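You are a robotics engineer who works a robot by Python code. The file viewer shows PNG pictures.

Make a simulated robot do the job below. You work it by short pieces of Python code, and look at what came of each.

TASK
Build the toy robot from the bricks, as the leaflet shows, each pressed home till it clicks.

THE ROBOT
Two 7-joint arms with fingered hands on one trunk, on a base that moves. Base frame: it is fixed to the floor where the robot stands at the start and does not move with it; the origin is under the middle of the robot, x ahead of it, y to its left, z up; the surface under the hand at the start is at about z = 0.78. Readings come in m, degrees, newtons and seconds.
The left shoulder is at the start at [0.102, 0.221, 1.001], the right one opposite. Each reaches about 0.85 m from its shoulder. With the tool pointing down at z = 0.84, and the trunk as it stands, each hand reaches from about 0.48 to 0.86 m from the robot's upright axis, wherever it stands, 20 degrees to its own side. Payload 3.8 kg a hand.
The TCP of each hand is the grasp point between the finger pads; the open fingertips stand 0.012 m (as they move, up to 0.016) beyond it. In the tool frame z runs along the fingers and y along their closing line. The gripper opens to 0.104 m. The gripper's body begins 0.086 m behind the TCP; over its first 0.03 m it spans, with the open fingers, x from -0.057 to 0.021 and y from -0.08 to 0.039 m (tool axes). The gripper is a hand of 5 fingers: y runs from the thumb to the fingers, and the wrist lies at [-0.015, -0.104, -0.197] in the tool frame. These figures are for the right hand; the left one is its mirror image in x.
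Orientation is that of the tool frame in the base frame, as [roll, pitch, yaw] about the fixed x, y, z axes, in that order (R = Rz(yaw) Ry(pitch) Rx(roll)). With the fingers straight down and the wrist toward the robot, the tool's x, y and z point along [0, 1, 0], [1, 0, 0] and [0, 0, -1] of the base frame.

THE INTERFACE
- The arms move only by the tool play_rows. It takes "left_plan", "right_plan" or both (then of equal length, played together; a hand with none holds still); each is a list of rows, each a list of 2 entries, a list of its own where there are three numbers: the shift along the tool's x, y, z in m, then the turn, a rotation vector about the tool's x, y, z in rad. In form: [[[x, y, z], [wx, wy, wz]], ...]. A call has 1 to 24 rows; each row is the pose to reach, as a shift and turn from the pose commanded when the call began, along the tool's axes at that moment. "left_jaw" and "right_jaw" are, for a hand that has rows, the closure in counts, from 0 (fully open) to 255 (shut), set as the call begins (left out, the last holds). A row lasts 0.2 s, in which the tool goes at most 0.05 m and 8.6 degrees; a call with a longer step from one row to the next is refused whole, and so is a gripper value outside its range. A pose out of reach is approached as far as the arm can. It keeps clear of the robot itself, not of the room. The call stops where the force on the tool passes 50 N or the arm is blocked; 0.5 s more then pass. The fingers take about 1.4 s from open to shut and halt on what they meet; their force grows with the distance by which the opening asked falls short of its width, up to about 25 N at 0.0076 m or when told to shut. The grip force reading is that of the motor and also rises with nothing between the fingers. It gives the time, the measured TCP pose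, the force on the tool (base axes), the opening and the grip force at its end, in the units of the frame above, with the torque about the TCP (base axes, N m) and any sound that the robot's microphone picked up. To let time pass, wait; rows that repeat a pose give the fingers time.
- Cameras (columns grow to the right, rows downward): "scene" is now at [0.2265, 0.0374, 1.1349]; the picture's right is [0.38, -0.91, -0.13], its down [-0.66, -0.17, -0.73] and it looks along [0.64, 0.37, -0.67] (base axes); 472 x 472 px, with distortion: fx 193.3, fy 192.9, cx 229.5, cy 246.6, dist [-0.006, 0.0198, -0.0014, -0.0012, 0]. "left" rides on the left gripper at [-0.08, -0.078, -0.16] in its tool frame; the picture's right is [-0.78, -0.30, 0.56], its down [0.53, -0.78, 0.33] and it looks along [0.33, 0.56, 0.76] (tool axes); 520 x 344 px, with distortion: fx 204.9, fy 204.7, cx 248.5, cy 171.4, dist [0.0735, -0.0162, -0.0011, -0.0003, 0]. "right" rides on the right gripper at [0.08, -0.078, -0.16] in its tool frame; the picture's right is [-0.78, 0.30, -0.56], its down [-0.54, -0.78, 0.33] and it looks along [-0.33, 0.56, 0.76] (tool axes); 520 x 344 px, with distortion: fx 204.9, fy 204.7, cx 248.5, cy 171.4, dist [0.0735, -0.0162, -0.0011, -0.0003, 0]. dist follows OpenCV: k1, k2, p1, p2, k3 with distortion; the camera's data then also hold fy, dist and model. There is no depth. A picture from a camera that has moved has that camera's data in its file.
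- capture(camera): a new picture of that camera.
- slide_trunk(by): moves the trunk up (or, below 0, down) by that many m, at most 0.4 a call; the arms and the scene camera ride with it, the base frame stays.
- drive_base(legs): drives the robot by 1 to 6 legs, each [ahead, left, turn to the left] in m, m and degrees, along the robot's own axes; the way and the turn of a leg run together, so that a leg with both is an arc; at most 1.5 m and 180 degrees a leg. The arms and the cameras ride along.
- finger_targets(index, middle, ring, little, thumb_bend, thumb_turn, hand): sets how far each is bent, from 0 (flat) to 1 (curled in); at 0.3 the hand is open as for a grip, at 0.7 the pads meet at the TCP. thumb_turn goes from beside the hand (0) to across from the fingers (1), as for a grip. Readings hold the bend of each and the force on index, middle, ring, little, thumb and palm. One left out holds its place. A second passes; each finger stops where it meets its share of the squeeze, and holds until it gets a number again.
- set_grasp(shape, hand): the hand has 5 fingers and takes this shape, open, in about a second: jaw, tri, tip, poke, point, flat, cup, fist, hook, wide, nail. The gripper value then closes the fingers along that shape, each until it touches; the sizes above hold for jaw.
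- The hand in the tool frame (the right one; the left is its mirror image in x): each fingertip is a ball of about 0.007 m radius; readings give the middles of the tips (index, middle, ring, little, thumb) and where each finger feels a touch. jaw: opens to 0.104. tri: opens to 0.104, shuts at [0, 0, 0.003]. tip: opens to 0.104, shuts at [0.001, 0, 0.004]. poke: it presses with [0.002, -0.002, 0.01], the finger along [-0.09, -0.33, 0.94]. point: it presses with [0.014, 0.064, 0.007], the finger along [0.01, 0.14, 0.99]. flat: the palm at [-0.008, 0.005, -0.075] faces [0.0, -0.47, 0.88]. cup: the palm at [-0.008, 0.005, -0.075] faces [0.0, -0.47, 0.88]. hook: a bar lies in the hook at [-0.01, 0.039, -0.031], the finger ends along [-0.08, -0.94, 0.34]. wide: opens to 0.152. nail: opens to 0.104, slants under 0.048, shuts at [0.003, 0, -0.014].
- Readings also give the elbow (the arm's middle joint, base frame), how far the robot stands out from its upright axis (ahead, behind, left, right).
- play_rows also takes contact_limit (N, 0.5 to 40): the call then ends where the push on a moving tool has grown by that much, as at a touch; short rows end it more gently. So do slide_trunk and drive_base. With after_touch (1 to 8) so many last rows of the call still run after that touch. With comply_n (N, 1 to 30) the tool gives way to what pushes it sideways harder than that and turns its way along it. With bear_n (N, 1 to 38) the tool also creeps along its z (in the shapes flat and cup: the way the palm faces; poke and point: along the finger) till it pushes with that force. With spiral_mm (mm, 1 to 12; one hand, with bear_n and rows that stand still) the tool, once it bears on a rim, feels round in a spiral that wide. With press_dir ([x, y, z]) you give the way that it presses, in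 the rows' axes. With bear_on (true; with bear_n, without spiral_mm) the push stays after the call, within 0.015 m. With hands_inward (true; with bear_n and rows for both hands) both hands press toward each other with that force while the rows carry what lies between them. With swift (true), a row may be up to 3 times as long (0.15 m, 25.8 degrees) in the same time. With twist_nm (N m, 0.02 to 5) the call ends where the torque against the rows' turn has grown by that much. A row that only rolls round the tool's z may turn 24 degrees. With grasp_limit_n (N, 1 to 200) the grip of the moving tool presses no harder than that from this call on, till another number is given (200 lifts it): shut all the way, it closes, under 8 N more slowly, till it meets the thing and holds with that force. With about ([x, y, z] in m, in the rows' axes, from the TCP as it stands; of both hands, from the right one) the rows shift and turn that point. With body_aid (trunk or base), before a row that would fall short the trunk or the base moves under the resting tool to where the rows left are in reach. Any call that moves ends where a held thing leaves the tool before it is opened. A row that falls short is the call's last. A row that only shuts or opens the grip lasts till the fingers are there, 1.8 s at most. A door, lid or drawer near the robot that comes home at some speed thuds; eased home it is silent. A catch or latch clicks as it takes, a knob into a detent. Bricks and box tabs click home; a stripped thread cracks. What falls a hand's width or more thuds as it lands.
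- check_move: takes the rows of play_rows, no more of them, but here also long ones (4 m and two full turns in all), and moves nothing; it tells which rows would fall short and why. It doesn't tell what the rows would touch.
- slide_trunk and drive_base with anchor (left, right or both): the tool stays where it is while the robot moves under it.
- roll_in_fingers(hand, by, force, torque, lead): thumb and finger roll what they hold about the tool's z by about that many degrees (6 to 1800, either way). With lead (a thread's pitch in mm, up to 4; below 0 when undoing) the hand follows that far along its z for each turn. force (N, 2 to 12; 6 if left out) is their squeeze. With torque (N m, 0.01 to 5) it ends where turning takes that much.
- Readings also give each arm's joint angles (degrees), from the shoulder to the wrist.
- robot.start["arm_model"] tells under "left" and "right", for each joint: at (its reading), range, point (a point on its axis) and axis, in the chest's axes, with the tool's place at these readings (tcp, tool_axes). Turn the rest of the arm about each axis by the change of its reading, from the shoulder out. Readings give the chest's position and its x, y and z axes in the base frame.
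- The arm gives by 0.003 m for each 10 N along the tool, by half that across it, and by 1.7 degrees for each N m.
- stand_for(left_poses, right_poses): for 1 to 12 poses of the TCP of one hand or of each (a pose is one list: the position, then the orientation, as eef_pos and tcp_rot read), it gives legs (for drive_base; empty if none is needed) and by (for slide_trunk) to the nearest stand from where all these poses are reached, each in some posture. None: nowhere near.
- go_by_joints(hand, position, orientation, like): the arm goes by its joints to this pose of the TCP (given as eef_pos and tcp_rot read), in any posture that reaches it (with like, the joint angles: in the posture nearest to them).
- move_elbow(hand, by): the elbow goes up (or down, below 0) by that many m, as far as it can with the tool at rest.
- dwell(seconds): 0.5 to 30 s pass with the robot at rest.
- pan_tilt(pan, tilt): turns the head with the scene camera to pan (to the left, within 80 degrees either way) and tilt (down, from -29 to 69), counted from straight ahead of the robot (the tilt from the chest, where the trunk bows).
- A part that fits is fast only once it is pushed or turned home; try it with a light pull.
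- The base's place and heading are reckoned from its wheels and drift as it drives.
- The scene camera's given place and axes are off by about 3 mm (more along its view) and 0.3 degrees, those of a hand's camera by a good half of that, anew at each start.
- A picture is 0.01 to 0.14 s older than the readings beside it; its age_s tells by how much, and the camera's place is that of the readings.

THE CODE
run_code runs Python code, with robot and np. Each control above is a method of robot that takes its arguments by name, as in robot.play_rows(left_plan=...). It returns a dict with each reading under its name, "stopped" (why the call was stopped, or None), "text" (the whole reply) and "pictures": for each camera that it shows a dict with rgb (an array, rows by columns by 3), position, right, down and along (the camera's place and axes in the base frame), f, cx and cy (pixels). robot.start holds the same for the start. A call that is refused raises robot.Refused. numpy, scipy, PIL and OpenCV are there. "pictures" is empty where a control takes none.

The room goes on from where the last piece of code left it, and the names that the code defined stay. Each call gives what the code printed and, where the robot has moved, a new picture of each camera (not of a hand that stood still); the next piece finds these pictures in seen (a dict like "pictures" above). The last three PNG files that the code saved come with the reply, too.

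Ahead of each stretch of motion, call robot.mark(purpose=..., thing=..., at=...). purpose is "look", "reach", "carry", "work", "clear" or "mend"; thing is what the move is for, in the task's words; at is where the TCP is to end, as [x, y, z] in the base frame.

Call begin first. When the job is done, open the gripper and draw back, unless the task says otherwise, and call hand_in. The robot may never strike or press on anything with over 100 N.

Request:
begin()

```text
The code runs in /workdir/runs/start0.
t: 0.0
left_eef_pos: [0.469, 0.4034, 1.0615]
left_tcp_rot: [180.0, 0.0, 89.9]
left_wrist_force: [0.2, -0.4, -0.2]
left_wrist_torque: [-0.01, -0.02, 0.0]
left_opening: 0.1038
left_grip_force: 0.1
left_shape: jaw
left_bend: [0.3, 0.3, 0.3, 0.3, 0.3, 0.97]
left_finger forces: [0.0, 0.1, 0.1, 0.0, 0.1, 0.0]
left_fingertips: [[-0.0061, 0.0578, 0.0033], [0.0113, 0.0588, 0.004], [0.028, 0.0593, -0.0001], [0.0429, 0.0565, -0.0195], [0.0005, -0.0589, 0.0024]]
left_joint angles: [81.1, 70.4, -6.3, 107.1, 77.8, -113.8, 20.0]
left_elbow: [0.2049, 0.4962, 0.9818]
right_eef_pos: [0.4474, -0.0935, 1.0139]
right_tcp_rot: [-180.0, 0.0, 90.0]
right_wrist_force: [-0.1, 0.7, -0.4]
right_wrist_torque: [-0.01, 0.0, 0.0]
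right_opening: 0.1034
right_grip_force: 0.0
right_shape: jaw
right_bend: [0.3, 0.3, 0.3, 0.3, 0.3, 0.97]
right_finger forces: [0.1, 0.0, 0.0, 0.0, 0.0, 0.0]
right_fingertips: [[0.0057, 0.0575, 0.0029], [-0.0109, 0.0592, 0.0039], [-0.0277, 0.0595, -0.0008], [-0.0426, 0.0571, -0.0187], [-0.0002, -0.059, 0.002]]
right_joint angles: [114.2, 39.9, -53.6, 125.4, 77.7, -115.2, 75.0]
right_elbow: [0.3399, -0.3917, 1.0394]
trunk travel left (down, up): [-0.1, 0.356]
robot x, y, heading: [0.0014, -0.003, 0.3]
stands out: [0.545, 0.316, 0.567, 0.459]
chest position: [0.0641, 0.0002, 1.0149]
chest axes: [[0.9459, 0.0, -0.3246], [0.0, 1.0, -0.0001], [0.3246, 0.0001, 0.9459]]
head pan, tilt: [23.9, 25.3]
at 0 s; pictures: scene, right, left
```

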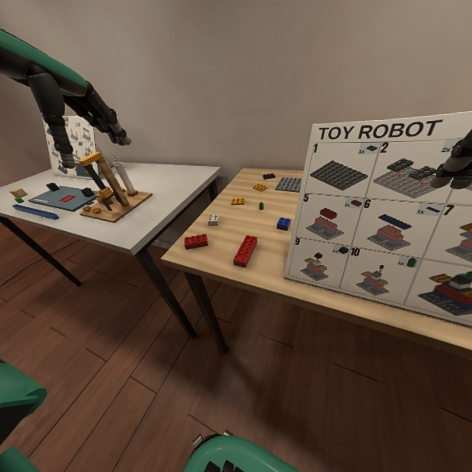

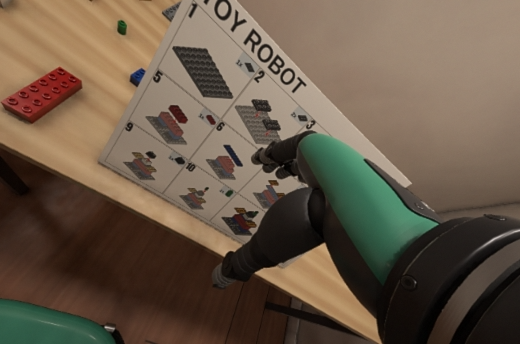

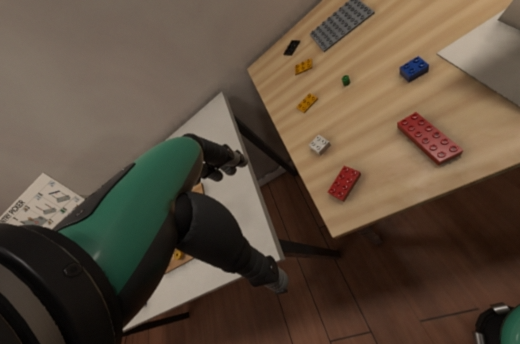

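```python
from PIL import Image
import cv2, os
print(robot.start.keys())
P=robot.start['pictures']
for k,v in P.items():
    print(k,{a:(b if a!='rgb' else b.shape) for a,b in v.items()})
def up(img,box=None,s=3,name='a.png'):
    im=Image.fromarray(img)
    if box: im=im.crop(box)
    im=im.resize((int(im.width*s),int(im.height*s)),Image.LANCZOS); im.save(name)
up(P['scene']['rgb'],(270,100,472,330),5,'s.png')
up(P['right']['rgb'],(80,0,340,270),4,'r.png')
up(P['left']['rgb'],(240,0,520,240),4,'l.png')
print(robot.start['arm_model'])
print(os.getcwd())
```

```text
dict_keys(['stopped', 'text', 't', 'left_eef_pos', 'left_tcp_rot', 'left_wrist_force', 'left_wrist_torque', 'left_opening', 'left_grip_force', 'left_shape', 'left_bend', 'left_finger forces', 'left_fingertips', 'left_joint angles', 'left_elbow', 'right_eef_pos', 'right_tcp_rot', 'right_wrist_force', 'right_wrist_torque', 'right_opening', 'right_grip_force', 'right_shape', 'right_bend', 'right_finger forces', 'right_fingertips', 'right_joint angles', 'right_elbow', 'trunk travel left (down, up)', 'robot x, y, heading', 'stands out', 'chest position', 'chest axes', 'head pan, tilt', 'pictures', 'arm_model'])
scene {'position': array([0.2265, 0.0374, 1.1349]), 'right': array([ 0.3835, -0.9141, -0.1315]), 'down': array([-0.663 , -0.1733, -0.7283]), 'along': array([ 0.643 ,  0.3665, -0.6725]), 'f': 193.3, 'cx': 229.5, 'cy': 246.6, 'fy': 192.9, 'dist': array([-0.006 ,  0.0198, -0.0014, -0.0012,  0.    ]), 'model': 'radial', 'age_s': 0.087, 'rgb': (472, 472, 3)}
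right {'position': array([ 0.3676, -0.0127,  1.1734]), 'right': array([ 0.2961, -0.777 ,  0.5555]), 'down': array([-0.7783, -0.5334, -0.3311]), 'along': array([ 0.5536, -0.3344, -0.7627]), 'f': 204.9, 'cx': 248.5, 'cy': 171.4, 'fy': 204.7, 'dist': array([ 0.0735, -0.0162, -0.0011, -0.0003,  0.    ]), 'model': 'radial', 'age_s': 0.076, 'rgb': (344, 520, 3)}
left {'position': array([0.3918, 0.3235, 1.2206]), 'right': array([-0.2962, -0.7766, -0.5562]), 'down': array([-0.7771,  0.5344, -0.3323]), 'along': array([ 0.5553,  0.3338, -0.7618]), 'f': 204.9, 'cx': 248.5, 'cy': 171.4, 'fy': 204.7, 'dist': array([ 0.0735, -0.0162, -0.0011, -0.0003,  0.    ]), 'model': 'radial', 'age_s': 0.08, 'rgb': (344, 520, 3)}
{'left': {'at': [81.09, 70.42, -6.32, 107.1, 77.81, -113.8, 19.95], 'range': [[-66.0, 170.0], [-23.0, 147.0], [-147.0, 147.0], [2.0, 144.0], [-164.0, 164.0], [-115.0, 115.0], [-172.0, 172.0]], 'point': [[0.0396, 0.152, 0.0002], [0.0396, 0.221, 0.0002], [0.0686, 0.3036, -0.0043], [0.1439, 0.4951, 0.0136], [0.1709, 0.4886, 0.1191], [0.2038, 0.4189, 0.3284], [0.2494, 0.419, 0.2976]], 'axis': [[0.0, -1.0, -0.0001], [0.1546, -0.0001, 0.988], [-0.3311, -0.9422, 0.0517], [0.9082, -0.333, -0.2536], [-0.1475, 0.3123, -0.9385], [-0.1911, -0.9399, -0.2828], [-0.8284, 0.0, 0.5601]], 'slides': [False, False, False, False, False, False, False], 'tcp': [0.3666, 0.404, 0.1757], 'tool_axes': [[0.0, 1.0, 0.0001], [0.9459, 0.0, 0.3245], [0.3245, 0.0001, -0.9459]]}, 'right': {'at': [114.19, 39.89, -53.57, 125.39, 77.65, -115.17, 75.04], 'range': [[-66.0, 170.0], [-23.0, 147.0], [-147.0, 147.0], [2.0, 144.0], [-164.0, 164.0], [-115.0, 115.0], [-172.0, 172.0]], 'point': [[0.0396, -0.1522, 0.0002], [0.0396, -0.2212, 0.0002], [0.1009, -0.2774, 0.0277], [0.2507, -0.3902, 0.1143], [0.2484, -0.3033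, 0.1801], [0.1992, -0.1082, 0.2764], [0.2448, -0.1083, 0.2456]], 'axis': [[0.0, -1.0, -0.0001], [0.41, 0.0001, -0.9121], [0.6998, -0.6413, 0.3145], [-0.6772, -0.4557, 0.5776], [-0.2202, 0.8746, 0.4319], [0.541, -0.2589, 0.8002], [0.8283, -0.001, -0.5603]], 'slides': [False, False, False, False, False, False, False], 'tcp': [0.362, -0.0934, 0.1237], 'tool_axes': [[0.0013, 1.0, 0.0002], [0.9459, -0.0013, 0.3243], [0.3243, -0.0003, -0.9459]]}}
/workdir/runs/start0
at 0 s; pictures: s.png, r.png, l.png
```

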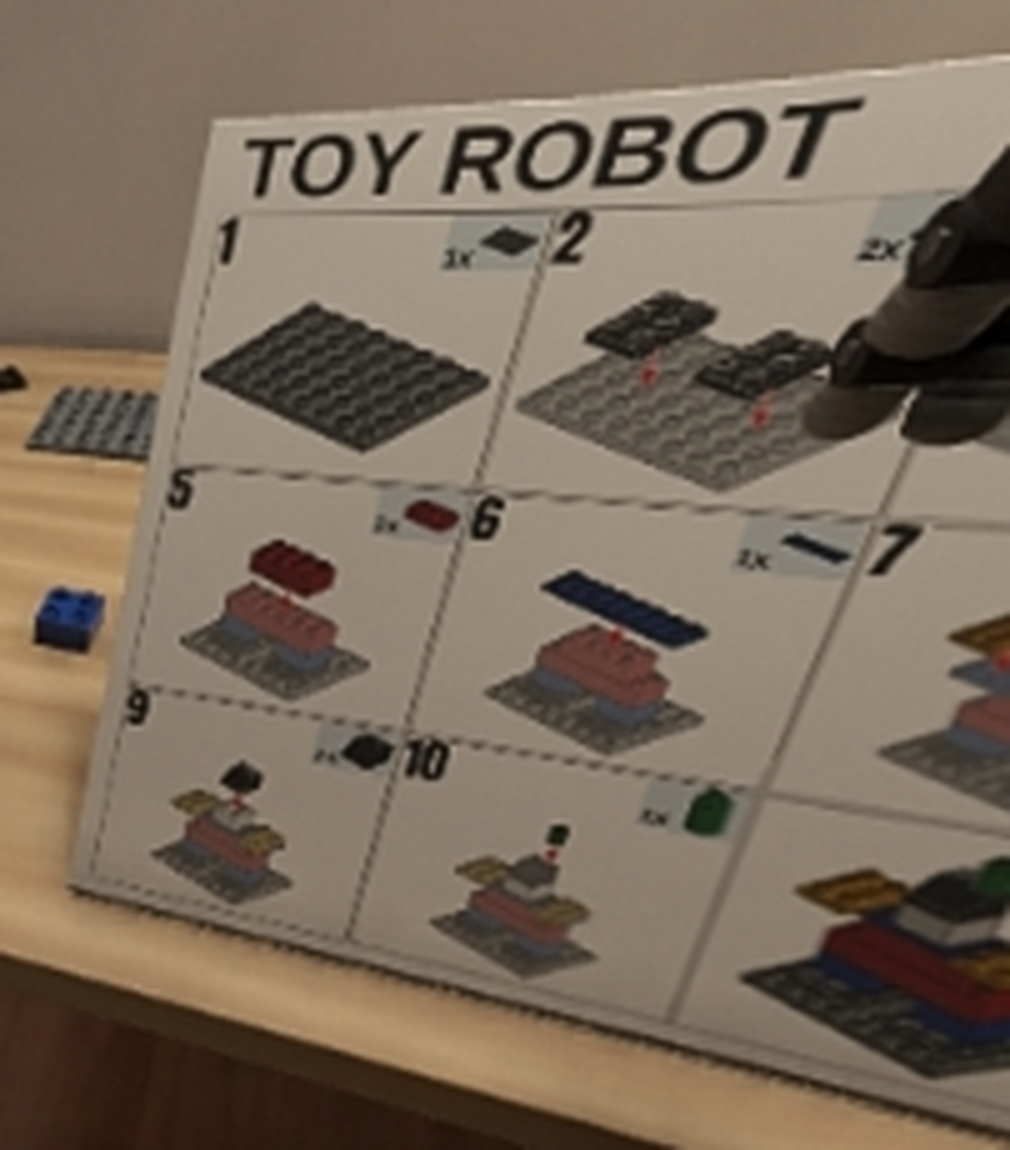

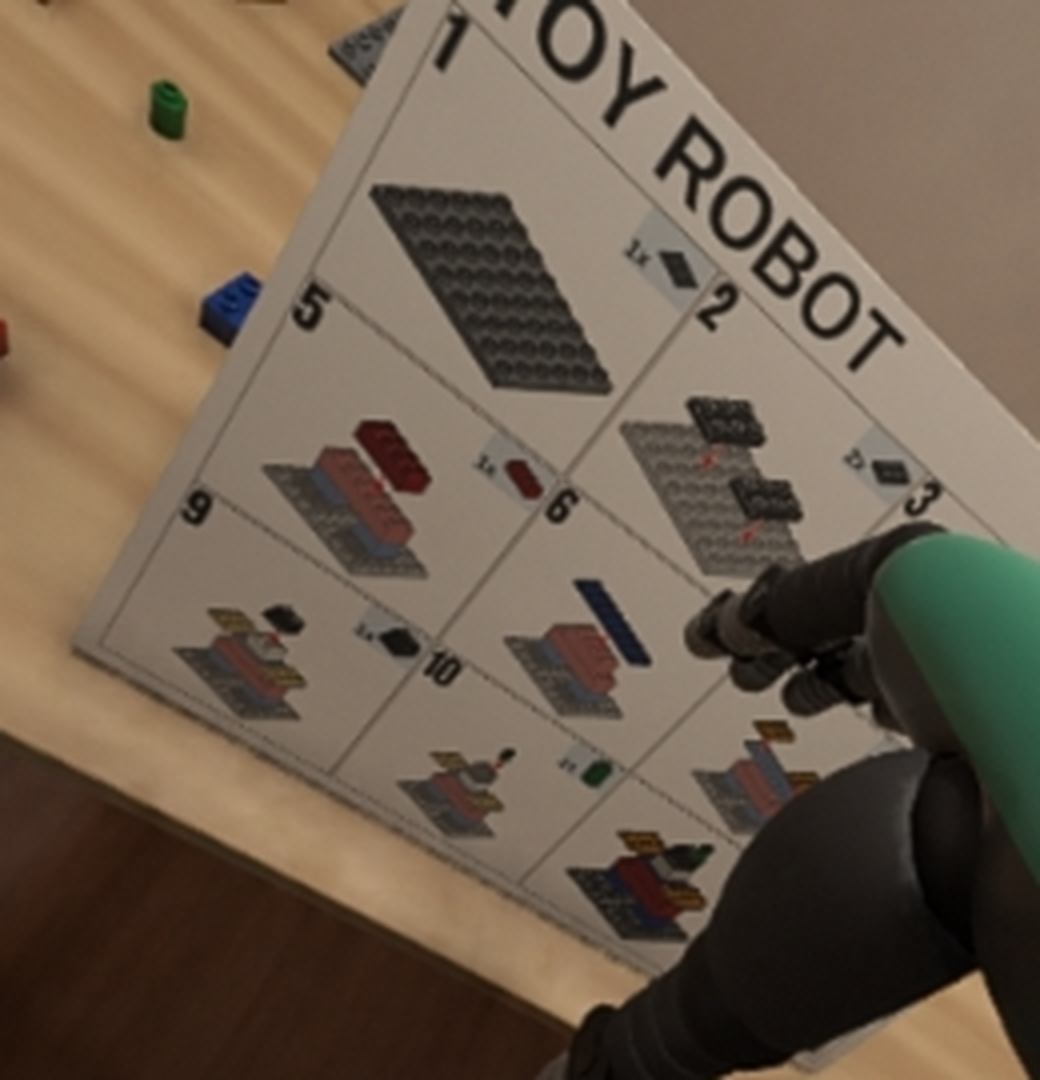

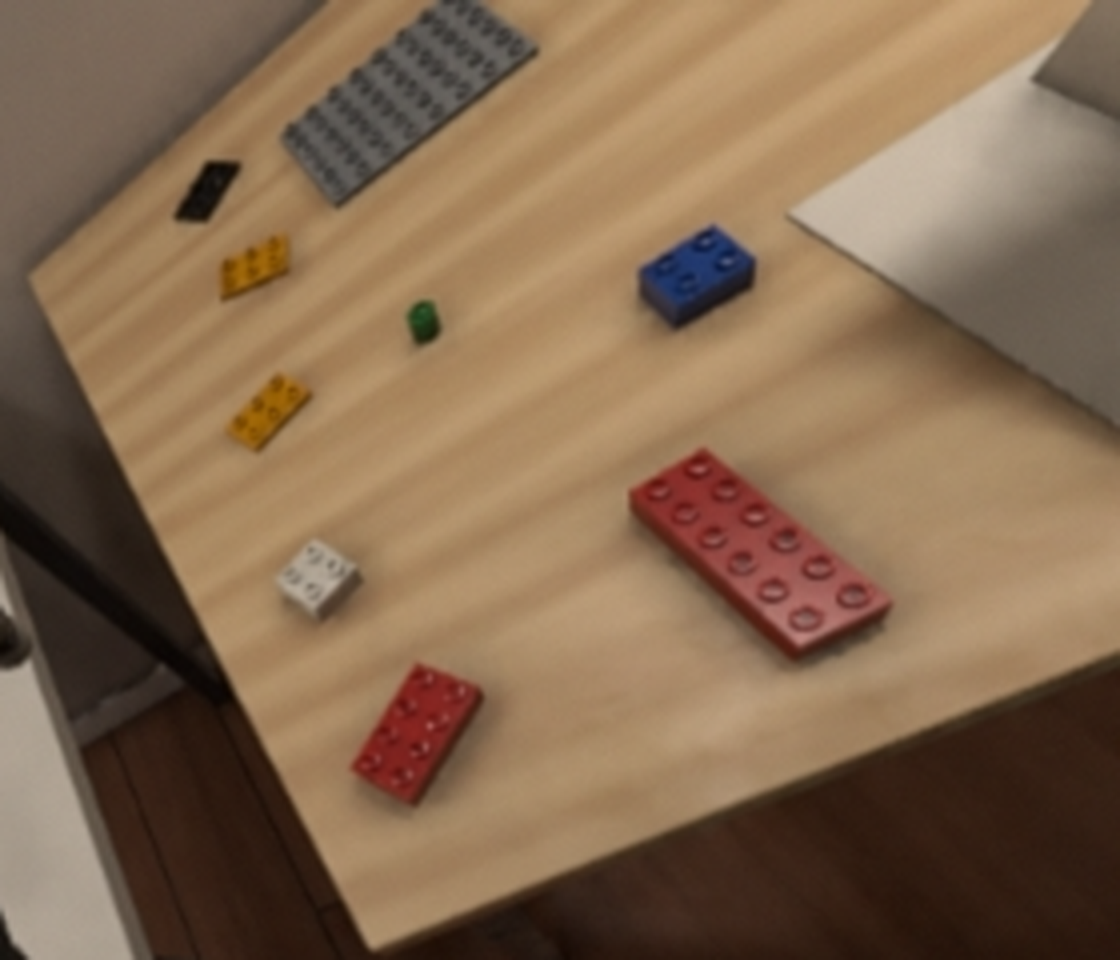

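```python
from scipy.spatial.transform import Rotation as Rot
def K(c): return np.array([[c['f'],0,c['cx']],[0,c.get('fy',c['f']),c['cy']],[0,0,1.]])
def Rc(c): return np.array([c['right'],c['down'],c['along']],float)
def ray(c,uv):
    uv=np.array(uv,float).reshape(-1,1,2)
    n=cv2.undistortPointsIter(uv,K(c),np.array(c['dist'],float),None,None,(3,100,1e-10)).reshape(-1,2)
    return np.c_[n,np.ones(len(n))]@Rc(c)
def onz(c,uv,z):
    d=ray(c,uv); p=np.array(c['position']); t=(z-p[2])/d[:,2]
    return p+d*t[:,None]
def proj(c,X):
    X=np.array(X,float).reshape(-1,3); Y=(X-c['position'])@Rc(c).T
    return cv2.projectPoints(Y,np.zeros(3),np.zeros(3),K(c),np.array(c['dist'],float))[0].reshape(-1,2)
def tri(obs):
    A=np.zeros((3,3));b=np.zeros(3)
    for c,uv in obs:
        d=ray(c,uv)[0]; d/=np.linalg.norm(d); M=np.eye(3)-np.outer(d,d); A+=M; b+=M@c['position']
    X=np.linalg.solve(A,b)
    return X,[np.round(proj(c,X)[0]-uv,1) for c,uv in obs]
np.set_printoptions(precision=4,suppress=True,linewidth=150)
S,L,R_=P['scene'],P['left'],P['right']
print('green',tri([(S,(261,206)),(L,(345.7,80)),(R_,(122,27.5))]))
print('table corner',tri([(S,(161,258)),(L,(332.5,237))]))
print('table far corner',tri([(S,(243,168)),(L,(247,69))]))
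print('plate corner',tri([(S,(275.5,189.5)),(L,(324.5,51.5)),(R_,(162.5,12.5))]))
for n,uv in dict(red6=(430,138),red4=(344.5,183),white=(319.5,144),yel=(307.5,102.5),yel2=(304,66.5),blk=(292,47.5),blue=(414,68),pl1=(310.5,34),pl2=(324.5,51.5),pl3=(374.5,12),leafb=(437,54)).items():
    print(n,onz(L,uv,0.79))
print('leaflet bl',tri([(S,(284,277.5)),(R_,(98,162))]))
print('leaflet tl',onz(S,(312,124),1.0))
robot.mark(purpose='look',thing='leaflet',at=[0.4474,-0.0935,1.0139])
r=robot.pan_tilt(pan=-12,tilt=20)
print(r['text'])
```

```text
green (array([0.7622, 0.1978, 0.7923]), [array([ 0.2, -0.1]), array([-0.1,  0. ]), array([-0.3,  0. ])])
table corner (array([0.4712, 0.3982, 0.7812]), [array([-1. ,  0.6]), array([ 0. , -1.6])])
table far corner (array([1.0877, 0.3799, 0.781 ]), [array([-0.1,  0.2]), array([-0. , -0.3])])
plate corner (array([0.8968, 0.1822, 0.7838]), [array([-0.2, -0.2]), array([-0.2, -0.6]), array([-0.2,  1. ])])
red6 [[0.5467 0.1751 0.79  ]]
red4 [[0.5474 0.3256 0.79  ]]
white [[0.6555 0.3218 0.79  ]]
yel [[0.7795 0.2894 0.79  ]]
yel2 [[0.8938 0.2426 0.79  ]]
blk [[0.9933 0.2341 0.79  ]]
blue [[0.6846 0.106  0.79  ]]
pl1 [[0.9823 0.1777 0.79  ]]
pl2 [[0.8873 0.1848 0.79  ]]
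pl3 [[0.8811 0.0604 0.79  ]]
leafb [[0.6819 0.0692 0.79  ]]
leaflet bl (array([0.4945, 0.0695, 0.7905]), [array([0.6, 0.4]), array([-0.8, -0.7])])
leaflet tl [[0.8433 0.0811 1.    ]]
t: 1.4
left_eef_pos: [0.469, 0.4034, 1.0616]
left_tcp_rot: [180.0, 0.0, 89.9]
left_wrist_force: [-0.4, 0.1, -0.6]
left_wrist_torque: [-0.01, 0.04, -0.01]
left_opening: 0.1038
left_grip_force: 0.1
left_shape: jaw
left_bend: [0.3, 0.3, 0.3, 0.3, 0.3, 0.97]
left_finger forces: [0.0, 0.0, 0.0, 0.0, 0.1, 0.0]
left_fingertips: [[-0.0061, 0.0578, 0.0033], [0.0113, 0.0588, 0.004], [0.028, 0.0593, -0.0001], [0.0429, 0.0565, -0.0195], [0.0005, -0.0589, 0.0024]]
left_joint angles: [81.1, 70.4, -6.3, 107.1, 77.8, -113.8, 20.0]
left_elbow: [0.2049, 0.4962, 0.9818]
right_eef_pos: [0.4474, -0.0935, 1.014]
right_tcp_rot: [-180.0, 0.0, 90.0]
right_wrist_force: [0.4, -0.9, -1.2]
right_wrist_torque: [0.0, -0.01, 0.03]
right_opening: 0.1034
right_grip_force: 0.1
right_shape: jaw
right_bend: [0.3, 0.3, 0.3, 0.3, 0.3, 0.97]
right_finger forces: [0.0, 0.0, 0.0, 0.0, 0.0, 0.0]
right_fingertips: [[0.0057, 0.0575, 0.0029], [-0.0109, 0.0592, 0.0039], [-0.0277, 0.0595, -0.0008], [-0.0426, 0.0571, -0.0187], [-0.0002, -0.059, 0.002]]
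right_joint angles: [114.2, 39.9, -53.6, 125.4, 77.7, -115.2, 75.0]
right_elbow: [0.3399, -0.3917, 1.0394]
trunk travel left (down, up): [-0.1, 0.356]
robot x, y, heading: [0.0014, -0.003, 0.3]
stands out: [0.545, 0.316, 0.567, 0.459]
chest position: [0.064, 0.0002, 1.0149]
chest axes: [[0.9459, 0.0, -0.3246], [0.0, 1.0, -0.0001], [0.3246, 0.0001, 0.9459]]
head pan, tilt: [-12.0, 20.1]
at 1 s; pictures: scene
```

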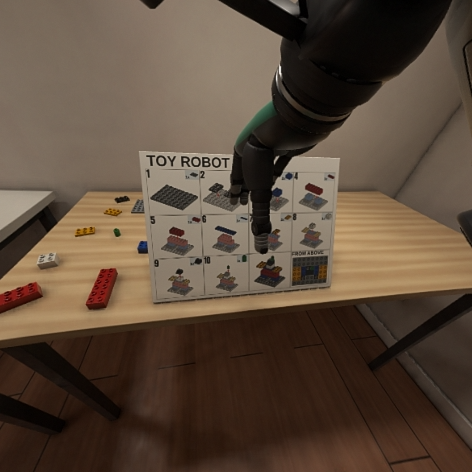

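```python
S1=seen['scene']
up(S1['rgb'],(135,145,345,310),6,'s.png')
print({a:b for a,b in S1.items() if a!='rgb'})
print('bl',tri([(S,(284,277.5)),(R_,(98,162)),(S1,(152.5,303))]))
print('tl',tri([(S,(312,124)),(S1,(139,151))]))
print(onz(S1,[(152.5,303),(332,286)],0.785))
print('table',onz(S1,[(0,341),(471,290),(88,191),(378,191),(471,240)],0.78))
```

```text
{'position': array([ 0.2358, -0.0192,  1.1406]), 'right': array([-0.1959, -0.9783,  0.0673]), 'down': array([-0.6227,  0.0711, -0.7792]), 'along': array([ 0.7576, -0.1945, -0.6231]), 'f': 193.3, 'cx': 229.5, 'cy': 246.6, 'fy': 192.9, 'dist': array([-0.006 ,  0.0198, -0.0014, -0.0012,  0.    ]), 'model': 'radial', 'age_s': 0.078}
bl (array([0.4948, 0.0685, 0.791 ]), [array([1.1, 0.2]), array([ 0.1, -0.6]), array([-1. ,  0.5])])
tl (array([0.6952, 0.0706, 1.0328]), [array([ 0. , -0.2]), array([0.1, 0.2])])
[[ 0.5004  0.0682  0.785 ]
 [ 0.4861 -0.3524  0.785 ]]
table [[ 0.4674  0.3033  0.78  ]
 [ 0.4297 -0.7091  0.78  ]
 [ 1.1005  0.3789  0.78  ]
 [ 1.0488 -1.0169  0.78  ]
 [ 0.6119 -0.9839  0.78  ]]
at 1 s; pictures: s.png
```

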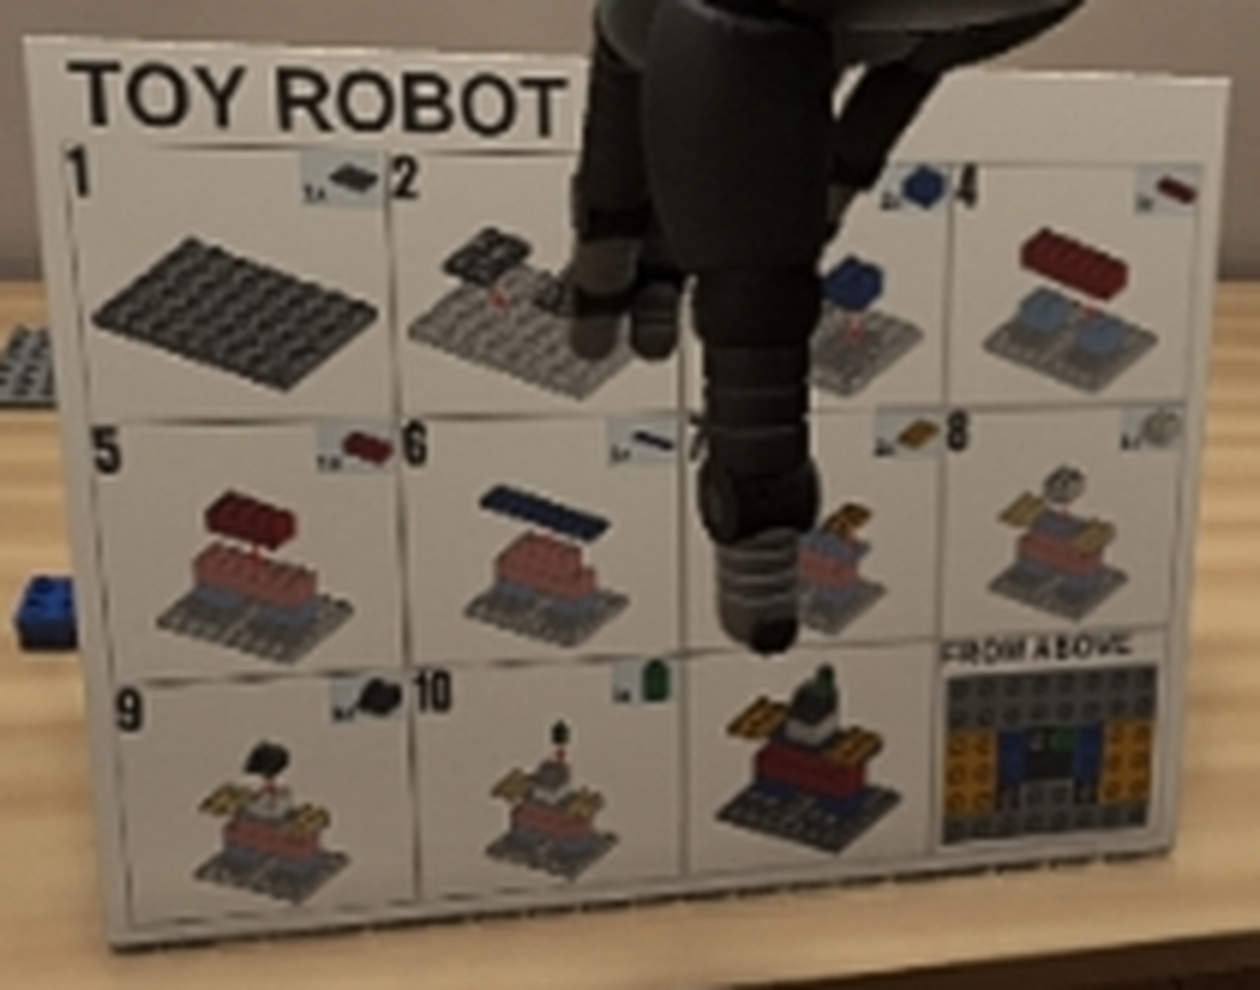

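```python
def cap(name,n=1):
    ims=[]
    for i in range(n):
        r=robot.capture(camera=name); c=r['pictures'][name]; ims.append(c['rgb'].astype(np.float32))
    c=dict(c); c['f32']=np.mean(ims,0); c['rgb']=np.clip(c['f32']+.5,0,255).astype(np.uint8); c['t']=r.get('t')
    return c
S1=cap('scene',6); print(S1['t'])
def warp(c,O,U,V,w,h,res,gain=1.0):
    u,v=np.meshgrid((np.arange(int(w/res))+.5)*res,(np.arange(int(h/res))+.5)*res)
    X=np.array(O)+u[...,None]*np.array(U)+v[...,None]*np.array(V)
    uv=proj(c,X.reshape(-1,3)).reshape(u.shape+(2,)).astype(np.float32)
    im=cv2.remap(c.get('f32',c['rgb'].astype(np.float32)),uv[...,0],uv[...,1],cv2.INTER_CUBIC)
    return np.clip(im*gain,0,255).astype(np.uint8)
TL=np.array([0.6952,0.0706,1.0328]);BL=np.array([0.4948,0.0685,0.791]);BR=onz(S1,(332,286),0.791)[0]
LU=(BR-BL);LW=np.linalg.norm(LU);LU/=LW;LV=BL-TL;LH=np.linalg.norm(LV);LV/=LH
print(LU,LV,LW,LH)
Image.fromarray(warp(S1,TL,LU,LV,LW,LH,0.0003,1.4)).save('s.png')
Image.fromarray(warp(S1,TL+LU*0.2+LV*0.2,LU,LV,0.22,0.115,0.00016,1.7)).save('s2.png')
```

```text
None
[-0.0312 -0.9995  0.    ] [-0.6381 -0.0067 -0.7699] 0.41543580233694666 0.3140570171163191
at 1 s; pictures: s.png, s2.png
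```

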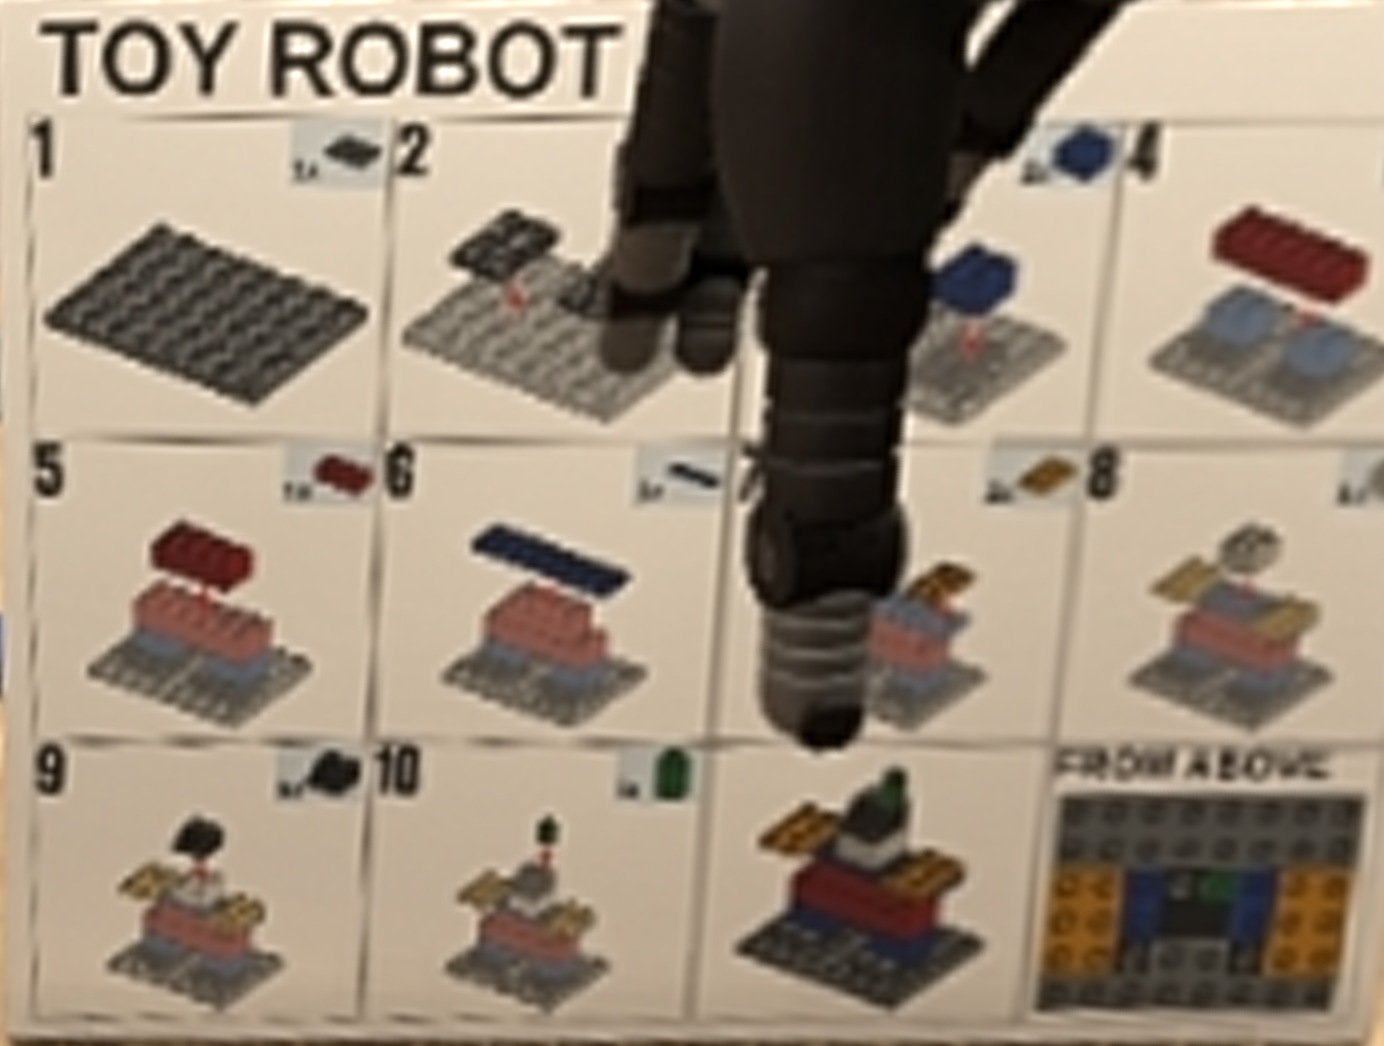

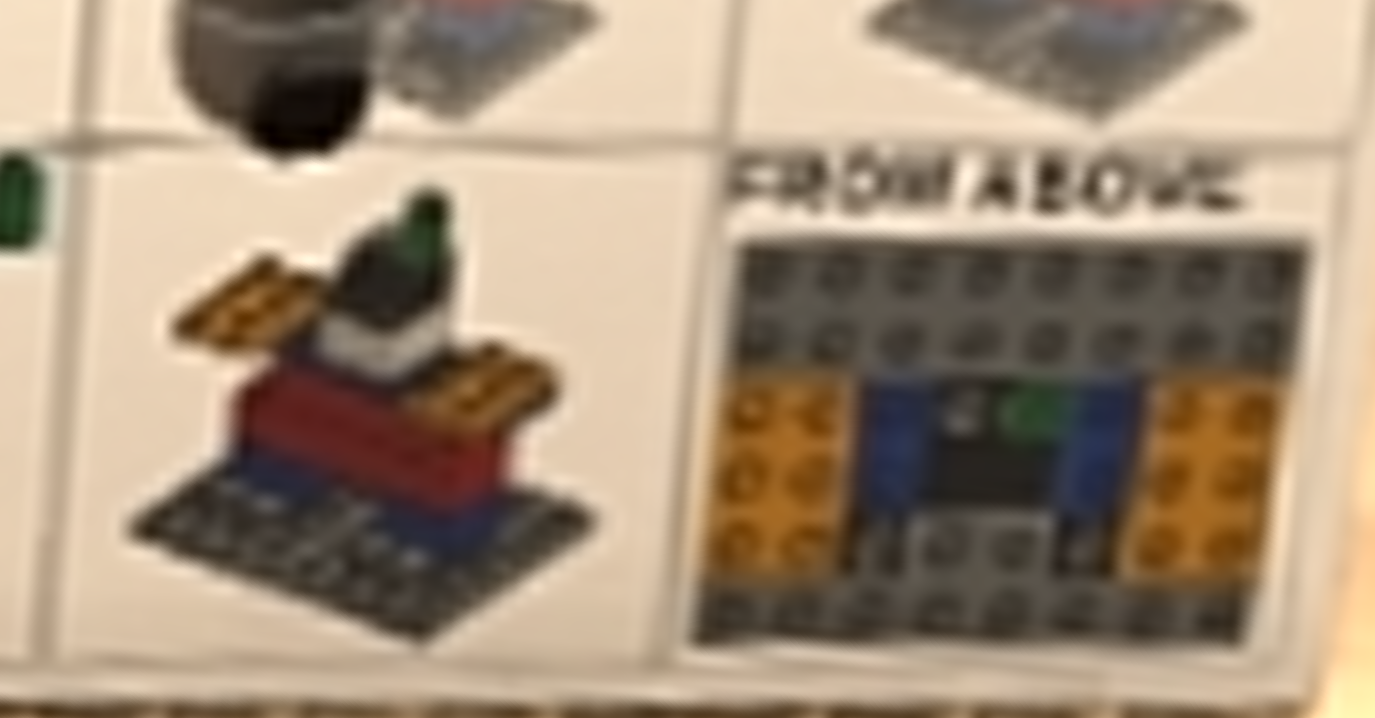

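```python
def Rm(rpy): return Rot.from_euler('xyz',rpy,degrees=True).as_matrix()
def rpy(R): return Rot.from_matrix(R).as_euler('xyz',degrees=True)
def Rdown(yaw=0,pitch=0,roll=0):
    # yaw about base z; pitch>0: fingers lean away from wrist side (about tool x); roll about tool y
    return Rot.from_euler('z',yaw,degrees=True).as_matrix()@Rm([180,0,90])@Rot.from_euler('xy',[-pitch,roll],degrees=True).as_matrix()
last=r
def pose(h,r=None):
    r=r or last
    return np.array(r[h+'_eef_pos'],float),Rm(r[h+'_tcp_rot'])
def PZ(p,R): return [float(x) for x in p]+[float(x) for x in rpy(R)]
# hand camera in tool frame
CAM={}
for h,c in (('left',L),('right',R_)):
    p,R=pose(h,robot.start); CAM[h]=(R.T@(c['position']-p),Rc(c)@R); print(h,CAM[h])
def vcam(h,p,R):
    c={k:v for k,v in L.items() if k!='rgb'}; c['position']=p+R@CAM[h][0]; M=CAM[h][1]@R.T
    c['right'],c['down'],c['along']=M; return c
for poses in ([PZ([0.935,0.12,0.79],Rdown()),PZ([0.935,0.12,0.92],Rdown())],
              [PZ([0.99,0.234,0.785],Rdown()),PZ([0.935,0.12,0.92],Rdown())],
              [PZ([0.99,0.234,0.785],Rdown()),PZ([0.935,0.12,0.92],Rdown()),PZ([0.547,0.175,0.79],Rdown(-70)),PZ([0.547,0.325,0.79],Rdown(30))],
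              [PZ([0.547,0.175,0.79],Rdown(-70)),PZ([0.547,0.325,0.79],Rdown(30))]):
    o=robot.stand_for(left_poses=poses); print(o['text'])
for p,yaw in (([0.78,0.22,1.0],-20),([0.78,0.22,1.0],-45),([0.75,0.2,1.05],-45)):
    c=vcam('left',np.array(p),Rdown(yaw)); print(p,yaw,c['position'])
    print(proj(c,[[0.72,-0.1,.78],[0.72,-0.3,.78],[1.05,-0.1,.78],[1.05,-0.35,.78],[0.935,0.12,.78],[.99,.234,.78]]).round().tolist())
print('base front',onz(S,(222,434),0.25),onz(S,(222,434),0.35))
```

```text
left (array([-0.08  , -0.0771, -0.1591]), array([[-0.7771, -0.2948,  0.5562],
       [ 0.533 , -0.778 ,  0.3323],
       [ 0.3348,  0.5547,  0.7618]]))
right (array([ 0.0808, -0.0798, -0.1595]), array([[-0.777 ,  0.2961, -0.5555],
       [-0.5334, -0.7783,  0.3311],
       [-0.3344,  0.5536,  0.7627]]))
legs: [[0.3, 0.0, 0.0]]
by: 0.0
legs: [[0.3, 0.0, 0.0]]
by: 0.0
legs: [[0.3, -0.15, 0.0], [0.0, 0.0, -15.0]]
by: 0.0
legs: []
by: 0.0
[0.78, 0.22, 1.0] -20 [0.6802 0.1711 1.1591]
[[533.0, 89.0], [636.0, -35.0], [326.0, 48.0], [411.0, -58.0], [297.0, 147.0], [250.0, 173.0]]
[0.78, 0.22, 1.0] -45 [0.6689 0.2179 1.1591]
[[411.0, 68.0], [440.0, -28.0], [259.0, 87.0], [288.0, 10.0], [267.0, 167.0], [233.0, 207.0]]
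[0.75, 0.2, 1.05] -45 [0.6389 0.1979 1.2091]
[[388.0, 97.0], [414.0, 12.0], [258.0, 104.0], [284.0, 34.0], [264.0, 179.0], [233.0, 215.0]]
base front [[0.2197 0.1883 0.25  ]] [[0.2205 0.1712 0.35  ]]
at 1 s; pictures: scene
```

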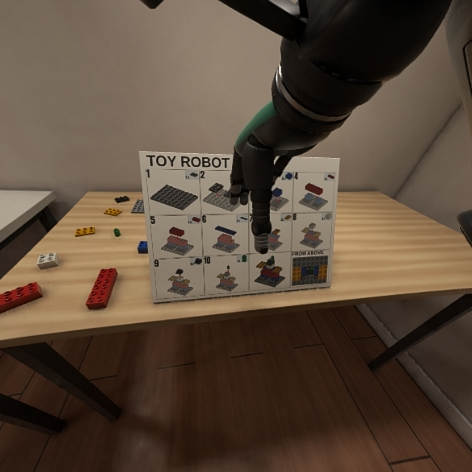

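```python
from scipy.spatial.transform import Slerp
from scipy.interpolate import PchipInterpolator
def rows_from(p0,R0,poses):
    return [[(R0.T@(np.array(p)-p0)).tolist(),Rot.from_matrix(R0.T@R).as_rotvec().tolist()] for p,R in poses]
def path(p0,R0,wps,vmax=0.04,wmax=7.5,n=None,nmin=2):
    # smooth path through waypoints [(p,R),...]; returns poses, one a row
    ps=[np.array(p0,float)]+[np.array(w[0],float) for w in wps]; Rs=[R0]+[w[1] for w in wps]
    rv=[Rot.from_matrix(R@R0.T).as_rotvec() for R in Rs]
    d=[max(np.linalg.norm(ps[i+1]-ps[i])/vmax,np.degrees(Rot.from_matrix(Rs[i+1]@Rs[i].T).magnitude())/wmax,1e-3) for i in range(len(wps))]
    s=np.r_[0,np.cumsum(d)]
    f=PchipInterpolator(s,np.c_[np.array(ps),np.array(rv)])
    def gen(n):
        t=np.arange(1,n+1)/n
        a=min(0.5,2.0/n); v=1/(1-a)
        u=np.where(t<a,v*t*t/(2*a),np.where(t>1-a,1-v*(1-t)**2/(2*a),v*(t-a/2)))
        return [(q[:3],Rot.from_rotvec(q[3:]).as_matrix()@R0) for q in f(u*s[-1])]
    if n: return gen(n)
    n=max(nmin,int(np.ceil(s[-1])))
    while True:
        o=gen(n); q=[(ps[0],R0)]+o
        dp=max(np.linalg.norm(q[i+1][0]-q[i][0]) for i in range(n)); dw=max(np.degrees(Rot.from_matrix(q[i+1][1]@q[i][1].T).magnitude()) for i in range(n))
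        if dp<=min(0.049,vmax*1.2) and dw<=min(8.5,wmax*1.13): return o
        n+=1
def brief(r,hs=('left',)):
    print('t',r.get('t'),'stopped:',r['stopped'])
    for h in hs:
        print(h,r[h+'_eef_pos'],r[h+'_tcp_rot'],'F',r[h+'_wrist_force'],'T',r[h+'_wrist_torque'],'open',r[h+'_opening'],'grip',r[h+'_grip_force'],'ff',r[h+'_finger forces'])
        print('  joints',r[h+'_joint angles'],'elbow',r[h+'_elbow'])
    known=set(robot.start.keys())
    for ln in r['text'].split('\n'):
        if ln.split(':')[0] not in known: print('  >>',ln)
def plans(left=None,right=None,**k):
    o={}
    for h,w in (('left',left),('right',right)):
        if w: o[h]=path(*pose(h),w,**k)
    n=max(len(v) for v in o.values())
    k.pop('n',None)
    for h,w in (('left',left),('right',right)):
        if w and len(o[h])!=n: o[h]=path(*pose(h),w,n=n,**k)
    return {h+'_plan':rows_from(*pose(h),v) for h,v in o.items()}
def play(**k):
    global last
    r=robot.play_rows(**k); last=r
    brief(r,[h for h in('left','right') if h+'_plan' in k]); return r
pl=plans(left=[([0.70,0.23,1.04],Rdown(-40))],right=[([0.40,-0.36,1.14],Rdown(0))])
print(len(pl['left_plan']))
print(robot.check_move(**pl)['text'])
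```

```text
9
every row is in reach
left fingertips at the last pose, as now bent (base frame): [[0.74, 0.189, 1.036], [0.752, 0.202, 1.035], [0.763, 0.214, 1.039], [0.771, 0.227, 1.058], [0.654, 0.269, 1.037]]
right fingertips at the last pose, as now bent (base frame): [[0.457, -0.354, 1.137], [0.458, -0.371, 1.136], [0.458, -0.388, 1.14], [0.456, -0.403, 1.159], [0.34, -0.36, 1.138]]
at 1 s; pictures: scene
```

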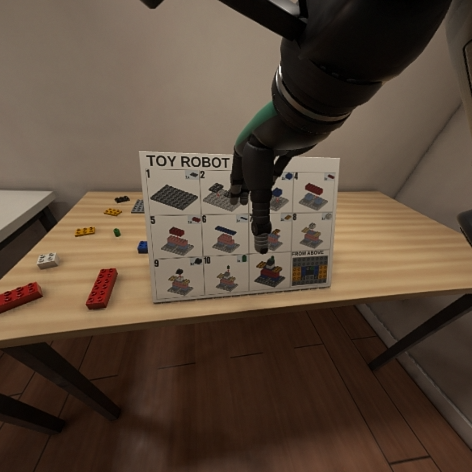

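```python
robot.mark(purpose='reach',thing='base plate and black foot plate',at=[0.70,0.23,1.04])
r=play(**pl)
print(r['chest position'],r['trunk travel left (down, up)'])
L2=cap('left',4); S2=cap('scene',4); R2=cap('right',2)
up(L2['rgb'],None,2.6,'l.png')
Image.fromarray(warp(S2,TL,LU,LV,LW*1.04,LH,0.0003,1.4)).save('s.png')
```

```text
t 4.4 stopped: None
left [0.6999, 0.2313, 1.041] [180.0, 0.1, 50.4] F [-1.9, 1.0, 0.2] T [-0.01, -0.02, 0.0] open 0.1038 grip 0.0 ff [0.0, 0.1, 0.1, 0.1, 0.1, 0.0]
  joints [112.3, 28.6, -42.3, 51.9, 72.9, -95.1, -20.7] elbow [0.3638, 0.3435, 1.0443]
right [0.3988, -0.3625, 1.1413] [-179.9, 0.0, 90.0] F [-0.3, 0.8, -0.7] T [-0.03, 0.0, 0.01] open 0.1037 grip 0.0 ff [0.0, 0.0, 0.1, 0.0, 0.0, 0.0]
  joints [138.9, 77.8, -57.0, 107.2, 96.8, -115.6, 30.6] elbow [0.1693, -0.5008, 1.062]
  >> left joints allow a turn about the tool's z of: [20.0, -120.0]
  >> right joints allow a turn about the tool's z of: [10.0, -80.0]
[0.0627, -0.0002, 1.0174] [-0.1, 0.356]
at 4 s; pictures: scene, right, left, l.png, s.png
```

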